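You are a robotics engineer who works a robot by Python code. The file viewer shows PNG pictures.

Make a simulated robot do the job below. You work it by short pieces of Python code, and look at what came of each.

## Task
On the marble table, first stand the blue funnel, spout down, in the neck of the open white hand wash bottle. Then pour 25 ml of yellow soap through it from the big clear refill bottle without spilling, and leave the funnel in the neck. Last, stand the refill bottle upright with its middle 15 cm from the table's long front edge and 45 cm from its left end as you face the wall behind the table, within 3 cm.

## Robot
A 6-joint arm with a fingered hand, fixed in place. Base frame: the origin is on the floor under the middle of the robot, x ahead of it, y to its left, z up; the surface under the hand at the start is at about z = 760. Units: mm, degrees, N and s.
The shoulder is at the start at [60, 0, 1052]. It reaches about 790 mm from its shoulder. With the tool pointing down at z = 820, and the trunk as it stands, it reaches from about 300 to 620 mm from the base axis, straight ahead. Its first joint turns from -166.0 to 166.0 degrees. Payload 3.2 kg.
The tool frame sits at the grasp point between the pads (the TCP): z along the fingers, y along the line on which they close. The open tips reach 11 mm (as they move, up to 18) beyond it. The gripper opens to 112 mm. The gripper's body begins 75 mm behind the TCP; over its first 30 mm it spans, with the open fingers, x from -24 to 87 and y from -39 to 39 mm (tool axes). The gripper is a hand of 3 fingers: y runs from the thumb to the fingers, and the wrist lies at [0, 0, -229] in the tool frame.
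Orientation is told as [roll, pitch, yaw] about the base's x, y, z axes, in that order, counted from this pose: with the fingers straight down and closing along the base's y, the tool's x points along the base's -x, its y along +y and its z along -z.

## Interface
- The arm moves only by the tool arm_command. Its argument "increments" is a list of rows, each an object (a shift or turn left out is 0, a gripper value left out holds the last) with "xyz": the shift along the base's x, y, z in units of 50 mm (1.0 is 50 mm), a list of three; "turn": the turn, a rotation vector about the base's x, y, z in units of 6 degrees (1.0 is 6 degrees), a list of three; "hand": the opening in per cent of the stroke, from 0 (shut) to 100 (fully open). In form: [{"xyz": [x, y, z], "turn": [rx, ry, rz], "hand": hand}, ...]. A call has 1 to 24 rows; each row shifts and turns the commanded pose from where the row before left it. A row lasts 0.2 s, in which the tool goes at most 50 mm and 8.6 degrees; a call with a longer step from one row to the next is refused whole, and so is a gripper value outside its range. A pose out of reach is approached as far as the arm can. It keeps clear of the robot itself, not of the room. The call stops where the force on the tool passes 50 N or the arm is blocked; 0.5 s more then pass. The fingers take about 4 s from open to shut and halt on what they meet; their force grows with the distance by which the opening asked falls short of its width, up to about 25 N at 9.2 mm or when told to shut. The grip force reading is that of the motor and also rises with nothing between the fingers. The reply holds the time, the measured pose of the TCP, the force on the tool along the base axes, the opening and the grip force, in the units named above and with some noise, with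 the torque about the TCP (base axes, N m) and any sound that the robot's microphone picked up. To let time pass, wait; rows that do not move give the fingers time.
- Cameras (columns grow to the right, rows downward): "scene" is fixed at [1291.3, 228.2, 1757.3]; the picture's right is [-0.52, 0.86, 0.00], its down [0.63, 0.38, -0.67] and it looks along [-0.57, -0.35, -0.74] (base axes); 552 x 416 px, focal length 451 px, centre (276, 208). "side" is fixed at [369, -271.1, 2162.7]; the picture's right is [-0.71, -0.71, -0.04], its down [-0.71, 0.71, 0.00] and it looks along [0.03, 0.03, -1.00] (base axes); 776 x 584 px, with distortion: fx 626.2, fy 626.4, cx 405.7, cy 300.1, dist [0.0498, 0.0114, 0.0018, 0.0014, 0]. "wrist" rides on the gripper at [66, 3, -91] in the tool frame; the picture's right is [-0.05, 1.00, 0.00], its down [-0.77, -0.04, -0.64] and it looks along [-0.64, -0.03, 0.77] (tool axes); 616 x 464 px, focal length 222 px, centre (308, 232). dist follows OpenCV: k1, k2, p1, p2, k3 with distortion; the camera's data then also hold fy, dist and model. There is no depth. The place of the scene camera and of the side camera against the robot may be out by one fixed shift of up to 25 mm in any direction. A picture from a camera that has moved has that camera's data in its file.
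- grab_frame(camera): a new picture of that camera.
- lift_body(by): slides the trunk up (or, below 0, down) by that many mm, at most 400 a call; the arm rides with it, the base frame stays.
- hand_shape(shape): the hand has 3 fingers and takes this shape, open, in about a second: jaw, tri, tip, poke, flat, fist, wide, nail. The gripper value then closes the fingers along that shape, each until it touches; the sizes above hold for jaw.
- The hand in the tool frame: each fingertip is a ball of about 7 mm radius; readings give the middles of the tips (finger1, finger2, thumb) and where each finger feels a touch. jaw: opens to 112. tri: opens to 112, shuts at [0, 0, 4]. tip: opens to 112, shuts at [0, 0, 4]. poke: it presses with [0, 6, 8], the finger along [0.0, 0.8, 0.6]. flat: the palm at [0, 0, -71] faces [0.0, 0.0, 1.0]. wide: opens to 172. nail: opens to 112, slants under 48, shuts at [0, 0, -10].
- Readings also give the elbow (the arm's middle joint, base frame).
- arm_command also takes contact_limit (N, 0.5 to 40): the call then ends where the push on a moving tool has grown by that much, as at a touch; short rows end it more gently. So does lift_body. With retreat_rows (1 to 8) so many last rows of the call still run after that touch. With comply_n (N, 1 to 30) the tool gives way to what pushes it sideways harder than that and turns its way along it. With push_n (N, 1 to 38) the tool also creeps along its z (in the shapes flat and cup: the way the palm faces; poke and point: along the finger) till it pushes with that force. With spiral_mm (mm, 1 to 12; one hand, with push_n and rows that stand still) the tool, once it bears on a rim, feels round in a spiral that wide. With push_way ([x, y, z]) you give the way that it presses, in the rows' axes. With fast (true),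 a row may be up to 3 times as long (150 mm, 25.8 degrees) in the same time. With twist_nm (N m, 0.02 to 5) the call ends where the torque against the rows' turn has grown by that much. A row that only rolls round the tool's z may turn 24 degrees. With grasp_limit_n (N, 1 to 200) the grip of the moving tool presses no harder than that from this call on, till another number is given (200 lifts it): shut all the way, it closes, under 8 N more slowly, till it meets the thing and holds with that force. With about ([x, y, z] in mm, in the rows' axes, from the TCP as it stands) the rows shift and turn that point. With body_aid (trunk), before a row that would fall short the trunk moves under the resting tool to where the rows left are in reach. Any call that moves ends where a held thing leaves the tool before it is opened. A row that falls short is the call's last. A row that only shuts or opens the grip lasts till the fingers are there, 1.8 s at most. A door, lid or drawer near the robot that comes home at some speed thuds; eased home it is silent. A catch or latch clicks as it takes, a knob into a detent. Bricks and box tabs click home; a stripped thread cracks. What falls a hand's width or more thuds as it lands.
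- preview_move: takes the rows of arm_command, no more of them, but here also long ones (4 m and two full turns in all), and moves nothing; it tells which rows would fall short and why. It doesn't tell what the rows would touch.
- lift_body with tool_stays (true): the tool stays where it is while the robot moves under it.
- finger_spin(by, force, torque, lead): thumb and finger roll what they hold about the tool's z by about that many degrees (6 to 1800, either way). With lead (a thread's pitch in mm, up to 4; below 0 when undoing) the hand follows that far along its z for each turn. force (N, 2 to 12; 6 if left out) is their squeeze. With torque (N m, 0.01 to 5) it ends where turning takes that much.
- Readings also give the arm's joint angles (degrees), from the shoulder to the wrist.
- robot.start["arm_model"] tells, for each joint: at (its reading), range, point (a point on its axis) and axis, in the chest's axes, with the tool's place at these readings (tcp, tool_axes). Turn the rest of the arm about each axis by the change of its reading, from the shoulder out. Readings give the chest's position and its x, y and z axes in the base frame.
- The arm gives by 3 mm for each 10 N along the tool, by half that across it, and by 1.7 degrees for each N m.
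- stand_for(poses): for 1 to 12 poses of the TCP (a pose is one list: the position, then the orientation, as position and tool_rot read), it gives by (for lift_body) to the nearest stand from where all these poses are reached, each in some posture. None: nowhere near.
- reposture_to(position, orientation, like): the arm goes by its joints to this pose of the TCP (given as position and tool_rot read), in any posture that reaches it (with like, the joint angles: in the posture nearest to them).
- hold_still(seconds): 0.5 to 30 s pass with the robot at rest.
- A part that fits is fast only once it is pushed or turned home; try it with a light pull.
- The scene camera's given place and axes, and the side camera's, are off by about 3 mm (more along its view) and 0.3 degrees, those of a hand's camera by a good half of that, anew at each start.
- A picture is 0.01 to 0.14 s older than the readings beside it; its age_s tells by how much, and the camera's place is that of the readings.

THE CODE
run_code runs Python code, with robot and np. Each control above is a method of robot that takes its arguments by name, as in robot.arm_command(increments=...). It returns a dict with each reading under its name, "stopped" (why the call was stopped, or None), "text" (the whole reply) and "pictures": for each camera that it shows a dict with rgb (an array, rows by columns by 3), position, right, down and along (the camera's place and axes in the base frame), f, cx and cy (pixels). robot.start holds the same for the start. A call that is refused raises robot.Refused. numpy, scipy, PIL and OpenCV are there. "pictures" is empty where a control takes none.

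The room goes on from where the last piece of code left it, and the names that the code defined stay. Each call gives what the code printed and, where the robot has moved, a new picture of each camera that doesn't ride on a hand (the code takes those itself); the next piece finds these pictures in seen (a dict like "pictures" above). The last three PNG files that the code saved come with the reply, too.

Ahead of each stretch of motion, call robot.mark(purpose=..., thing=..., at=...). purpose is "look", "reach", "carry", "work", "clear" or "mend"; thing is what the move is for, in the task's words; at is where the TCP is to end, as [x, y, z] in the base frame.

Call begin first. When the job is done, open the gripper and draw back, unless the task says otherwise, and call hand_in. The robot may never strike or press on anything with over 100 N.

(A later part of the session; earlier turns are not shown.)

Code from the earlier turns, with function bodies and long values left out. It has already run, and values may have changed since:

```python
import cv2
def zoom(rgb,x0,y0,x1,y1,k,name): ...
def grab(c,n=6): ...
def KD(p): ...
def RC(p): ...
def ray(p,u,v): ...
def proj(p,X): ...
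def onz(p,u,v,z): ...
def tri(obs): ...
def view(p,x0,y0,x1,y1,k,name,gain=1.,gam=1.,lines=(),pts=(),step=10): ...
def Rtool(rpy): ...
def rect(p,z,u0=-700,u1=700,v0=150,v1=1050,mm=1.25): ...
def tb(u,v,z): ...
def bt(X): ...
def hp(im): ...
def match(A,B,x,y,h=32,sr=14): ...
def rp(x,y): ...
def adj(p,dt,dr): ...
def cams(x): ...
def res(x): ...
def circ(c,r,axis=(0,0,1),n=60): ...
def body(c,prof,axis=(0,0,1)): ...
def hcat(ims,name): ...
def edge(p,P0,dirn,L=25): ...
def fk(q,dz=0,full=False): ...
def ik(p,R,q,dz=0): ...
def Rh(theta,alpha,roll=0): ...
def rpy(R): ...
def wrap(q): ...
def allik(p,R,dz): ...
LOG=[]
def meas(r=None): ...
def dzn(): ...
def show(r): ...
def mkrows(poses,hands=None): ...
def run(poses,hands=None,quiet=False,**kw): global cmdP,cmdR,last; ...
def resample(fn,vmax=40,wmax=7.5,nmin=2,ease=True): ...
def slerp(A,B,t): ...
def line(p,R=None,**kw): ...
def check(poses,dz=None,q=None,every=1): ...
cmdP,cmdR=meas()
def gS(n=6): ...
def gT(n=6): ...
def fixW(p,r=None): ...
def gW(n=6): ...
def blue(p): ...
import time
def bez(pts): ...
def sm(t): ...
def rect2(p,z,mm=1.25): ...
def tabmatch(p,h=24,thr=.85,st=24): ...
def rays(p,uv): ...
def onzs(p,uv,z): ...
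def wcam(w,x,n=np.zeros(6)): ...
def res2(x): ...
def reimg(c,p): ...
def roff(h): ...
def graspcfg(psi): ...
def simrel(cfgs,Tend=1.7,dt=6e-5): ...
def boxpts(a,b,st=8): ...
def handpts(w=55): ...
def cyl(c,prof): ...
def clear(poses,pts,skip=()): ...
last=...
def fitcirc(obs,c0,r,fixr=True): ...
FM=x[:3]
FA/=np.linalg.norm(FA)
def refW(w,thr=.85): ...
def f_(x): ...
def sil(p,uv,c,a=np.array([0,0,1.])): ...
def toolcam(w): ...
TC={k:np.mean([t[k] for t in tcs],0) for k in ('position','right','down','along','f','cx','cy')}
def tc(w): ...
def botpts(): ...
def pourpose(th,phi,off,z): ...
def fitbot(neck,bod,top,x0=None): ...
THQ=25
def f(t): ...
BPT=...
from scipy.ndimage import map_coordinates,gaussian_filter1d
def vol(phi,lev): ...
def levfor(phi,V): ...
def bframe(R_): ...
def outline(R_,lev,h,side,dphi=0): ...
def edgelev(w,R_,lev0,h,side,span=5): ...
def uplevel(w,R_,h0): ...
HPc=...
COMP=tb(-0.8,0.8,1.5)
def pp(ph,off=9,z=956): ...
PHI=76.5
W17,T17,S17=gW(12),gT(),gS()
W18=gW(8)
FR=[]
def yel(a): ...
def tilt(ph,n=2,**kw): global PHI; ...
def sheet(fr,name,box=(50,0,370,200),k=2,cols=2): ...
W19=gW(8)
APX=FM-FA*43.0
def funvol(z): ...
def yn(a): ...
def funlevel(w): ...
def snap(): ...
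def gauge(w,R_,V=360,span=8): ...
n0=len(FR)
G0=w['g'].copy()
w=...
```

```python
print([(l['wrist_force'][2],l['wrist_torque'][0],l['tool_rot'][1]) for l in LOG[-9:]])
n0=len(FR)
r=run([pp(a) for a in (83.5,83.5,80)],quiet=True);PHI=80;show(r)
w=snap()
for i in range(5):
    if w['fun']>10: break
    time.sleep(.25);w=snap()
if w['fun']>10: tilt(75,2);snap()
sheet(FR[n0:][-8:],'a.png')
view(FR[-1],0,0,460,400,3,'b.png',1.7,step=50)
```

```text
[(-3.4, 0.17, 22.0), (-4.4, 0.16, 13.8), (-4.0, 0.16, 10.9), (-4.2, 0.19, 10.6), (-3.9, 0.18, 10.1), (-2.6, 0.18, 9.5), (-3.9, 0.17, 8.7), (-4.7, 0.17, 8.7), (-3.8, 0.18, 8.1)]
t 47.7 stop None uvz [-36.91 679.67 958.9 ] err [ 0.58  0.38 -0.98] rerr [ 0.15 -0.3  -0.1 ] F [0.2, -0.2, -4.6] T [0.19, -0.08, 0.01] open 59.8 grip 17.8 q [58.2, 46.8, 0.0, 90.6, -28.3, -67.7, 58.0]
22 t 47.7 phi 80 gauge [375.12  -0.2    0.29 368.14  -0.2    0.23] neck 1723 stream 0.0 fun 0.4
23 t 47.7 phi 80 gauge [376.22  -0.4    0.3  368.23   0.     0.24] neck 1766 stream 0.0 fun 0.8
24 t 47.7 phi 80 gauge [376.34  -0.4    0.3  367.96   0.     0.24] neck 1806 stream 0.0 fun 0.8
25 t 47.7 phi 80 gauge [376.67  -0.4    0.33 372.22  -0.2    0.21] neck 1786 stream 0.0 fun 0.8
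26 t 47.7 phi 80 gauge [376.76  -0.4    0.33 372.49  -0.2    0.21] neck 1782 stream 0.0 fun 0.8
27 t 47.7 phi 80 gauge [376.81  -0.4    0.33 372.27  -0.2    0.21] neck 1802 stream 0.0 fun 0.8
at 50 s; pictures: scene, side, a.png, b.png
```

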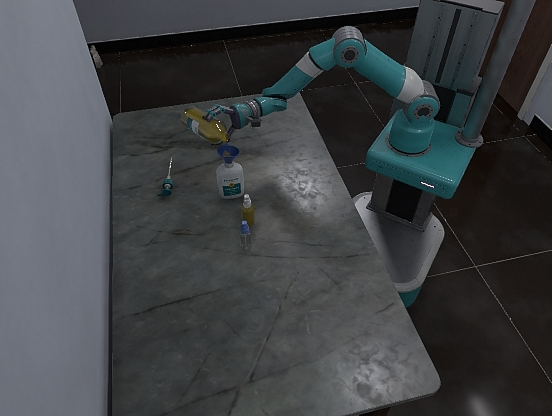

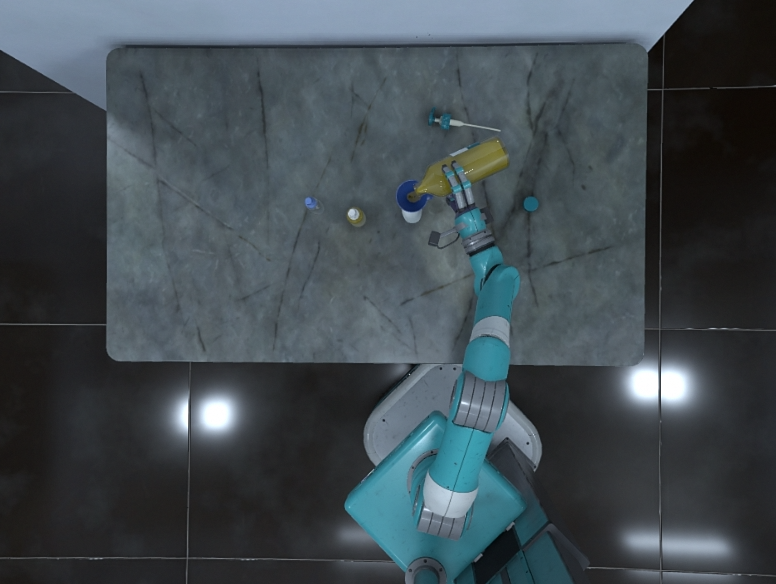

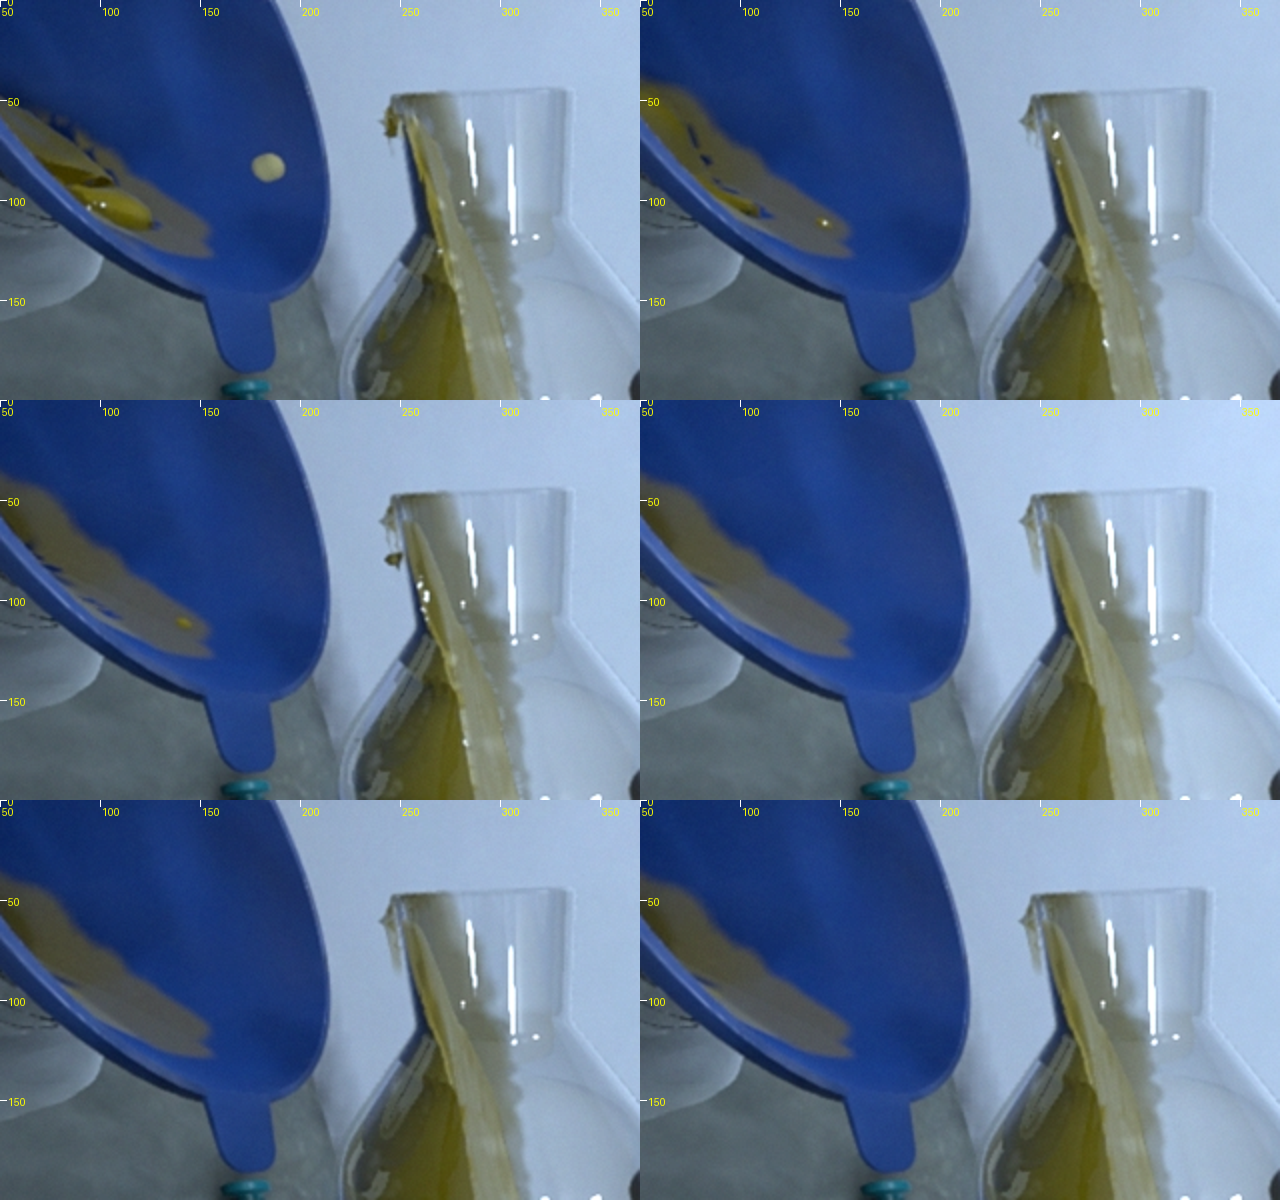

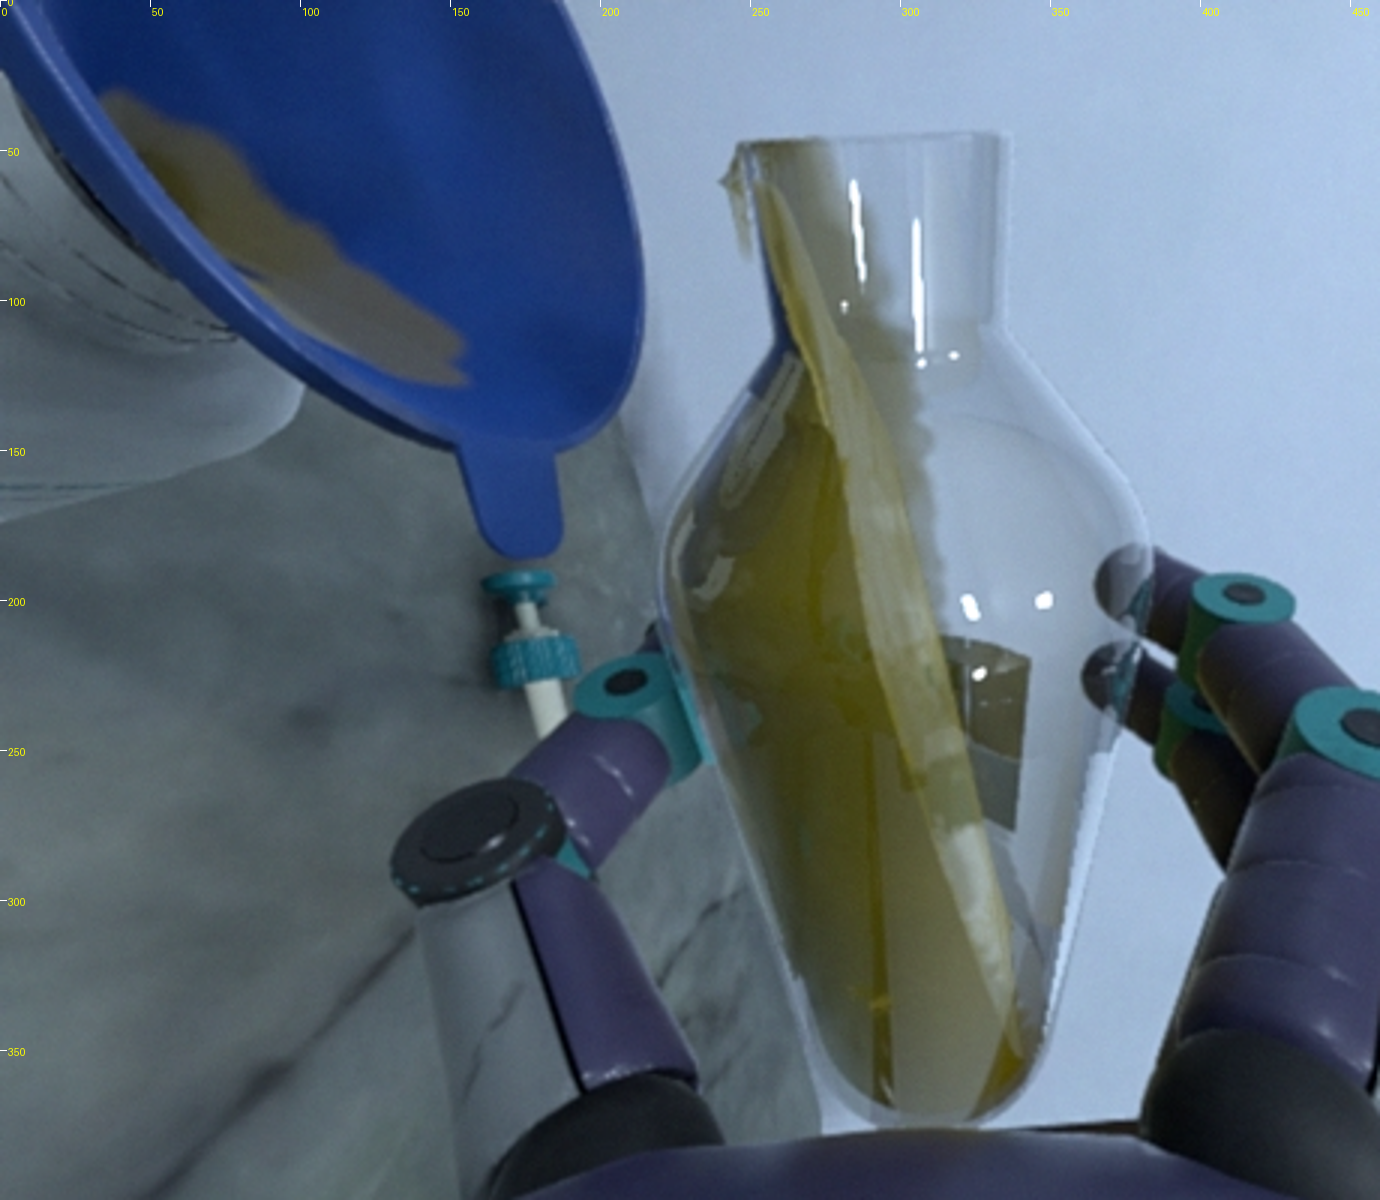

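```python
W20=gW(8);G1=gauge(W20,cmdR,V=365);print(G1)
print(clear([pp(a,off=5) for a in (78,82)],BPT)['funnel'])
def pp(ph,off=5,z=956):
    k=max(0,78-ph);p,R_=pourpose(THQ,ph,off,z+1.8*k);return p+COMP,R_
def lost(w): return (G1[0]-w['g'][0])*.6+(G1[3]-w['g'][3])*.4
n0=len(FR)
r=tilt(82,1);w=snap()
for i in range(6):
    if w['fun']>13 or lost(w)>19: break
    time.sleep(.1);w=snap()
if w['fun']>13 or lost(w)>19: tilt(77,2);snap()
sheet(FR[n0:][-8:],'a.png')
view(FR[-1],0,0,460,400,3,'b.png',1.7,step=50)
```

```text
[376.74  -0.4    0.33 372.16  -0.2    0.22  79.87]
(9, 0)
28 t 50.6 phi 82 gauge [377.21  -2.4    0.32 372.22  -2.2    0.22] neck 1768 stream 0.0 fun 0.8
29 t 50.6 phi 82 gauge [377.09  -2.4    0.33 372.    -2.2    0.22] neck 1780 stream 0.0 fun 0.8
30 t 50.6 phi 82 gauge [377.07  -2.4    0.33 372.17  -2.2    0.22] neck 1772 stream 0.0 fun 0.8
31 t 50.6 phi 82 gauge [377.33  -2.4    0.32 372.17  -2.2    0.22] neck 1770 stream 0.0 fun 0.8
32 t 50.6 phi 82 gauge [377.14  -2.4    0.32 371.93  -2.2    0.22] neck 1771 stream 0.0 fun 0.8
33 t 50.6 phi 82 gauge [377.25  -2.4    0.33 372.33  -2.2    0.22] neck 1774 stream 0.0 fun 0.8
34 t 50.6 phi 82 gauge [377.15  -2.4    0.32 372.15  -2.2    0.22] neck 1757 stream 0.0 fun 0.8
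at 51 s; pictures: scene, side, a.png, b.png
```

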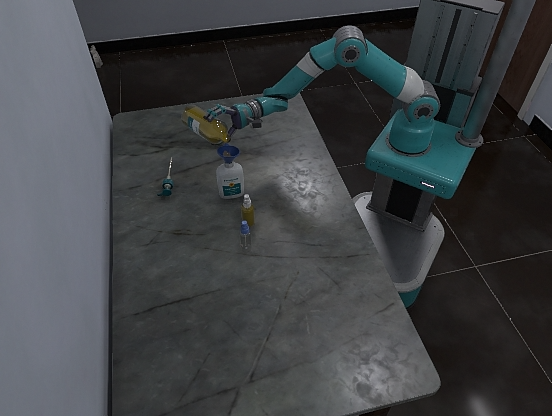

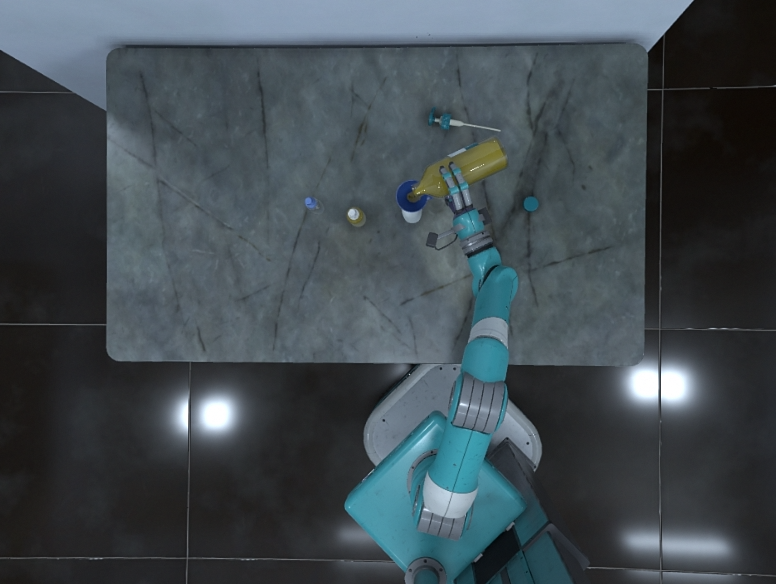

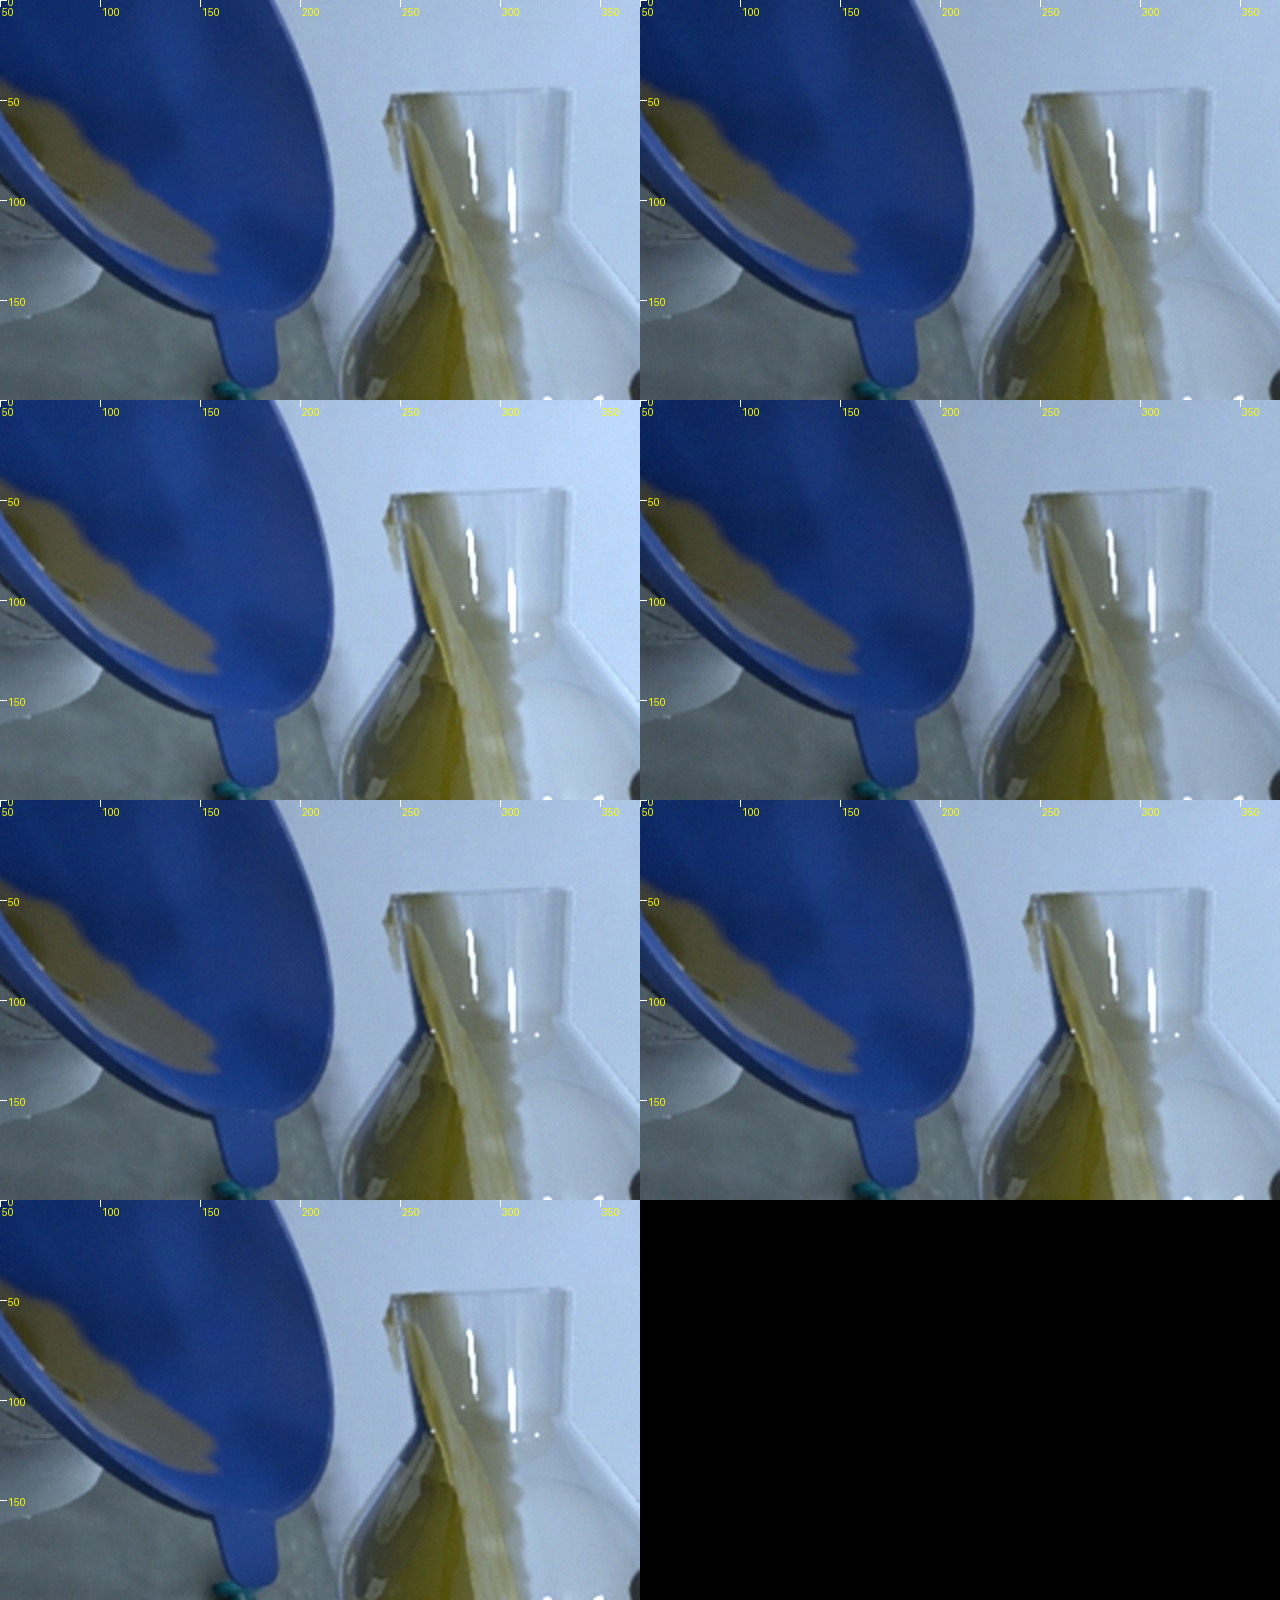

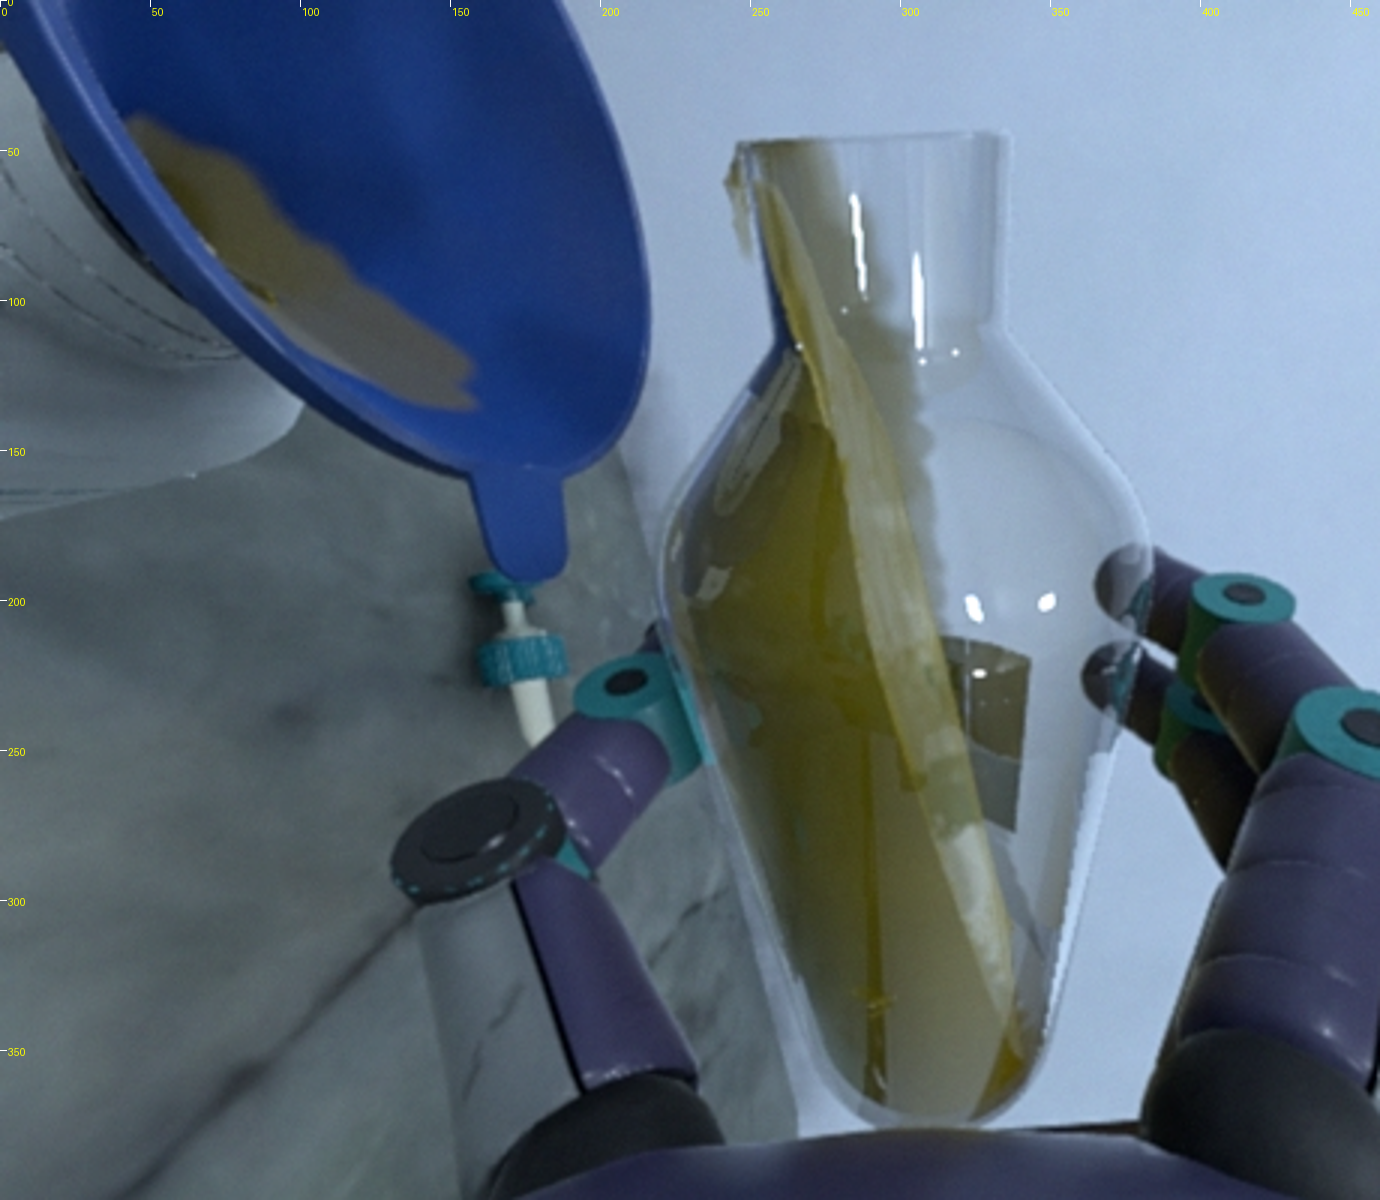

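```python
seq=[80,76.5,73.5,72.3,72.6,73.8,75.3,76.8,78.2,79.4,80.4,81.2,81.7]
print(clear([pp(a) for a in seq],np.vstack([BPT,HPc]))['funnel'])
def lost(w):
    a,b=G1[0]-w['g'][0],G1[3]-w['g'][3];return max(a,(a+b)/2)
n0=len(FR)
r=run([pp(a) for a in seq],quiet=True);PHI=seq[-1]
why='timeout';hist=[]
for i in range(36):
    w=snap();hist.append(lost(w))
    rate=max(0,(hist[-1]-hist[-3])) if len(hist)>2 else 0
    if w['fun']>15: why='funnel';break
    if hist[-1]+0.7*rate>=21.5: why='amount';break
    if w['g'][1]<-1.6 and w['g'][4]<-1.4 and i>1: why='still';break
    if i%3==2:
        slow=np.mean([x['stream'] for x in FR[-3:]])<3
        tilt(min(82.5,PHI+(.35 if slow else .05)),1)
print(why,np.array(hist))
if why!='still':
    r=run([pp(a) for a in (79.5,77.5,76.5)],quiet=True);PHI=76.5;snap()
fr=FR[n0:];sheet([fr[int(k)] for k in np.linspace(0,len(fr)-1,min(12,len(fr)))],'a.png',box=(30,0,330,180),cols=3)
view(FR[-2],0,0,460,400,3,'b.png',1.7,step=50)
```

```text
(9, 8)
35 t 53.5 phi 81.7 gauge [374.54   0.     0.34 369.71   0.     0.22] neck 1629 stream 0.0 fun 1.1
36 t 53.5 phi 81.7 gauge [373.33   0.     0.36 370.21  -0.2    0.23] neck 1638 stream 2.7 fun 1.0
37 t 53.5 phi 81.7 gauge [373.74   0.     0.35 370.18  -0.2    0.23] neck 1707 stream 11.8 fun 1.1
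38 t 55.6 phi 81.75 gauge [373.35   0.     0.34 369.23  -0.2    0.24] neck 1668 stream 5.2 fun 1.1
39 t 55.6 phi 81.75 gauge [372.27   0.     0.35 368.94  -0.2    0.24] neck 1649 stream 3.3 fun 1.1
40 t 55.6 phi 81.75 gauge [372.41   0.     0.37 368.56  -0.2    0.24] neck 1680 stream 12.5 fun 1.1
41 t 57.8 phi 81.8 gauge [372.47  -0.2    0.36 368.07  -0.2    0.24] neck 1624 stream 3.5 fun 1.1
42 t 57.8 phi 81.8 gauge [372.11  -0.2    0.34 367.87  -0.4    0.23] neck 1659 stream 4.7 fun 1.1
43 t 57.8 phi 81.8 gauge [372.18  -0.2    0.35 367.6   -0.2    0.24] neck 1631 stream 2.4 fun 1.0
44 t 60.1 phi 81.85 gauge [369.18  -0.4    0.34 365.95  -0.4    0.22] neck 1666 stream 8.4 fun 0.8
45 t 60.1 phi 81.85 gauge [368.86  -0.6    0.33 365.5   -0.4    0.23] neck 1644 stream 2.0 fun 0.8
46 t 60.1 phi 81.85 gauge [369.28  -0.6    0.34 366.34  -0.6    0.23] neck 1619 stream 1.2 fun 0.9
47 t 62.3 phi 81.9 gauge [368.12  -0.6    0.34 364.95  -0.6    0.23] neck 1617 stream 3.2 fun 0.9
48 t 62.3 phi 81.9 gauge [367.61  -0.6    0.32 366.85  -0.6    0.19] neck 1644 stream 0.0 fun 0.8
49 t 62.3 phi 81.9 gauge [367.77  -0.6    0.33 366.73  -0.6    0.19] neck 1637 stream 0.0 fun 0.8
50 t 63.6 phi 82.25 gauge [367.88  -1.     0.32 366.84  -1.     0.19] neck 1618 stream 0.0 fun 1.0
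51 t 63.6 phi 82.25 gauge [367.83  -1.     0.32 366.54  -1.     0.19] neck 1621 stream 0.0 fun 1.0
52 t 63.6 phi 82.25 gauge [367.81  -1.     0.32 366.51  -1.     0.19] neck 1622 stream 0.0 fun 1.0
53 t 64.4 phi 82.5 gauge [367.84  -1.2    0.32 366.22  -1.2    0.19] neck 1591 stream 0.0 fun 1.1
54 t 64.4 phi 82.5 gauge [367.84  -1.2    0.32 366.37  -1.2    0.2 ] neck 1602 stream 0.0 fun 1.1
55 t 64.4 phi 82.5 gauge [367.78  -1.2    0.32 366.09  -1.2    0.2 ] neck 1586 stream 0.0 fun 1.1
56 t 65.1 phi 82.5 gauge [367.9   -1.2    0.32 366.55  -1.2    0.2 ] neck 1585 stream 0.0 fun 1.1
57 t 65.1 phi 82.5 gauge [367.82  -1.2    0.32 366.91  -1.2    0.19] neck 1591 stream 0.0 fun 1.1
58 t 65.1 phi 82.5 gauge [367.93  -1.2    0.32 366.62  -1.2    0.2 ] neck 1594 stream 0.0 fun 1.1
59 t 65.4 phi 82.5 gauge [367.82  -1.2    0.32 366.76  -1.2    0.19] neck 1600 stream 0.0 fun 1.1
60 t 65.4 phi 82.5 gauge [367.93  -1.2    0.32 366.25  -1.2    0.19] neck 1584 stream 0.0 fun 1.1
61 t 65.4 phi 82.5 gauge [367.81  -1.2    0.32 366.51  -1.2    0.2 ] neck 1598 stream 0.0 fun 1.1
62 t 65.7 phi 82.5 gauge [367.87  -1.2    0.32 365.96  -1.2    0.19] neck 1580 stream 0.0 fun 1.1
63 t 65.7 phi 82.5 gauge [367.82  -1.2    0.32 366.78  -1.2    0.19] neck 1585 stream 0.0 fun 1.1
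64 t 65.7 phi 82.5 gauge [367.92  -1.2    0.32 365.79  -1.2    0.19] neck 1594 stream 0.0 fun 1.1
65 t 66.0 phi 82.5 gauge [367.8   -1.2    0.32 366.59  -1.2    0.19] neck 1592 stream 0.0 fun 1.1
66 t 66.0 phi 82.5 gauge [367.86  -1.2    0.32 367.03  -1.2    0.2 ] neck 1589 stream 0.0 fun 1.1
67 t 66.0 phi 82.5 gauge [367.78  -1.2    0.33 366.96  -1.4    0.2 ] neck 1583 stream 0.0 fun 1.1
68 t 66.3 phi 82.5 gauge [367.92  -1.2    0.32 366.62  -1.2    0.2 ] neck 1578 stream 0.0 fun 1.1
69 t 66.3 phi 82.5 gauge [367.84  -1.2    0.32 367.02  -1.2    0.19] neck 1587 stream 0.0 fun 1.1
70 t 66.3 phi 82.5 gauge [367.87  -1.2    0.32 366.68  -1.2    0.2 ] neck 1582 stream 0.0 fun 1.1
timeout [2.33 3.42 3.   3.39 4.47 4.34 4.27 4.63 4.57 7.57 7.88 7.46 8.62 9.13 8.98 8.87 8.91 8.94 8.91 8.9  8.96 8.84 8.92 8.81 8.92 8.82 8.93 8.88 8.92 8.83 8.95
 8.89 8.97 8.83 8.9  8.87]
71 t 67.7 phi 76.5 gauge [376.25  -0.6    0.31 354.18   0.4    0.26] neck 1322 stream 0.0 fun 0.8
at 68 s; pictures: scene, side, a.png, b.png
```

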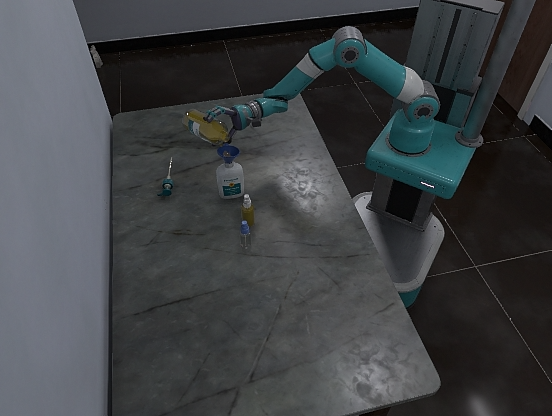

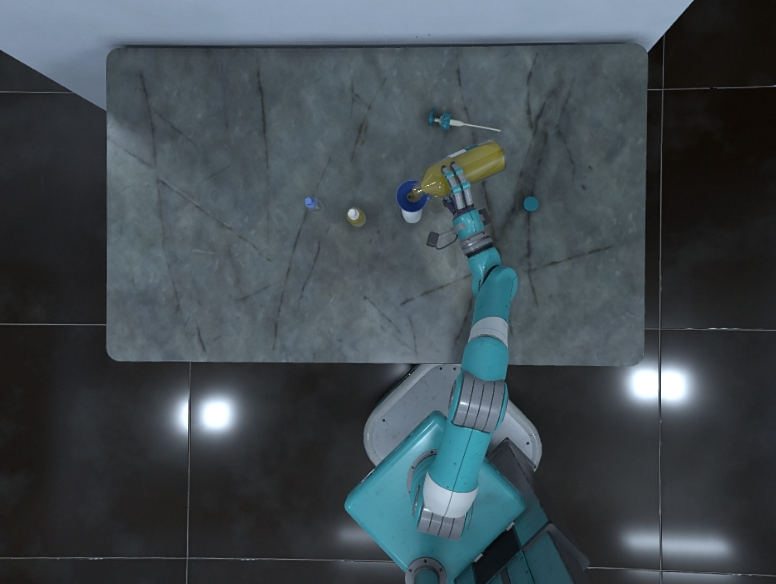

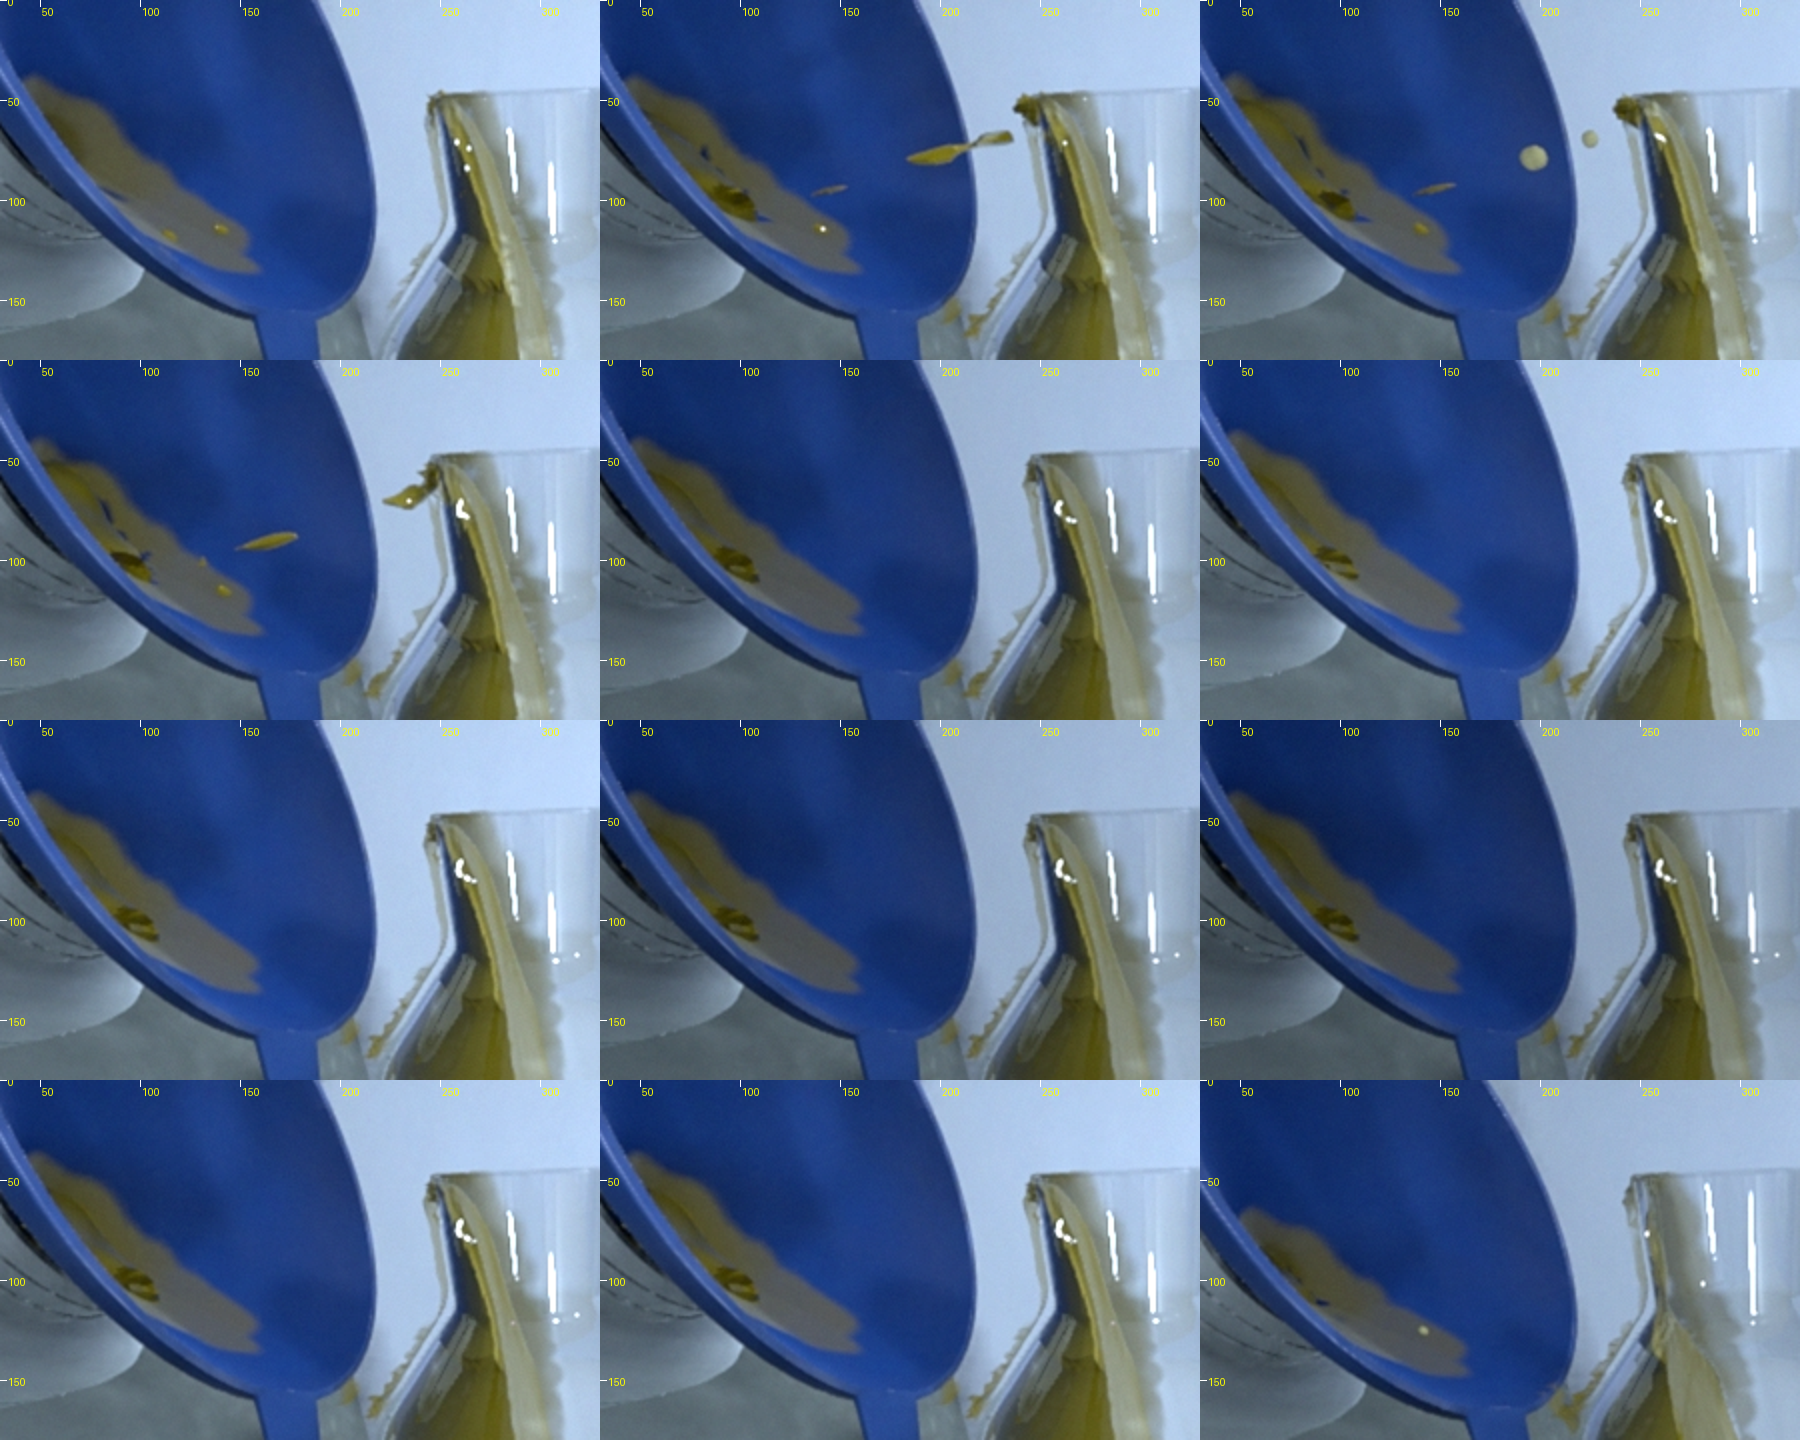

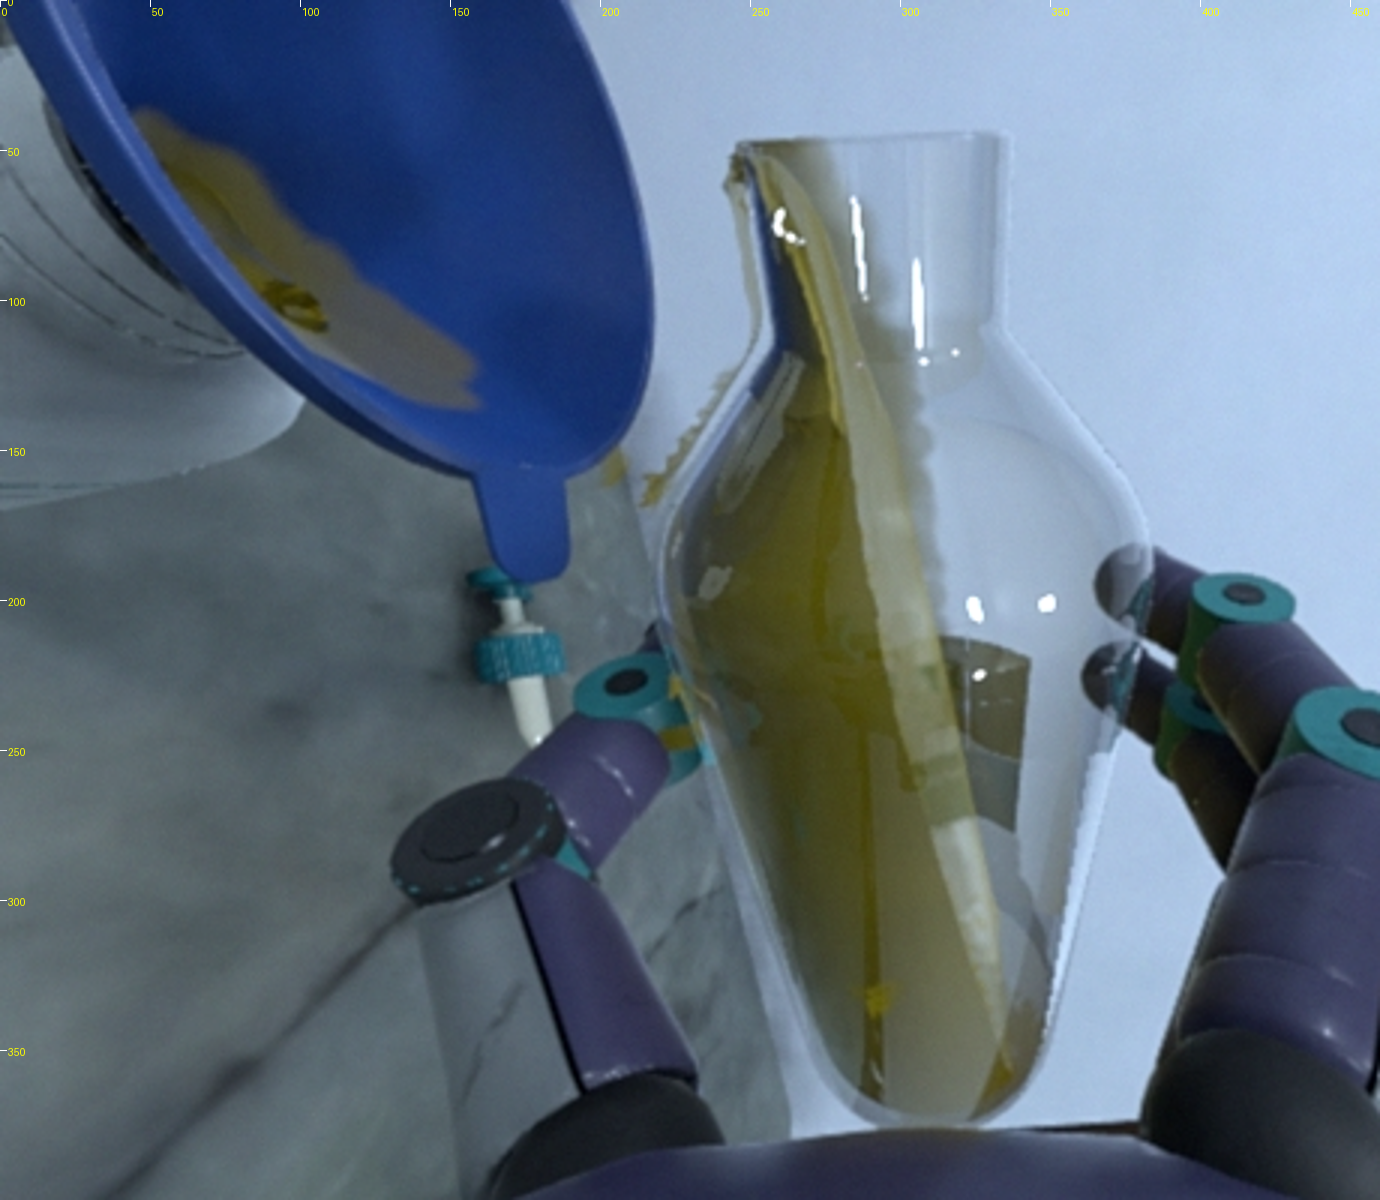

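```python
for i in range(4): snap()
W21,T21,S21=gW(10),gT(10),gS(10)
print(gauge(W21,cmdR,V=365),gauge(W18,W17['R'],V=365))
hcat([view(tc(W18),210,90,390,380,4,None,1.9,step=20),view(tc(W21),210,90,390,380,4,None,1.9,step=20)],'a.png')
view(W21,0,100,300,440,4,'b.png',2.3,step=50)
hcat([view(T21,385,135,515,245,6,None,1.6),view(S21,185,130,260,210,8,None,1.8)],'c.png')
```

```text
72 t 67.7 phi 76.5 gauge [375.22  -0.8    0.29 357.84   0.     0.26] neck 1179 stream 0.0 fun 0.8
73 t 67.7 phi 76.5 gauge [374.31  -0.6    0.29 357.88   0.     0.26] neck 1178 stream 0.0 fun 0.8
74 t 67.7 phi 76.5 gauge [375.06  -0.8    0.3  357.92   0.     0.26] neck 1172 stream 0.0 fun 0.8
75 t 67.7 phi 76.5 gauge [375.15  -0.8    0.29 357.77   0.     0.27] neck 1181 stream 0.0 fun 0.8
[375.07  -0.8    0.29 357.78   0.     0.26  76.37] [387.33  -0.8    0.42 370.4   -0.2    0.32  76.07]
at 71 s; pictures: a.png, b.png, c.png
```

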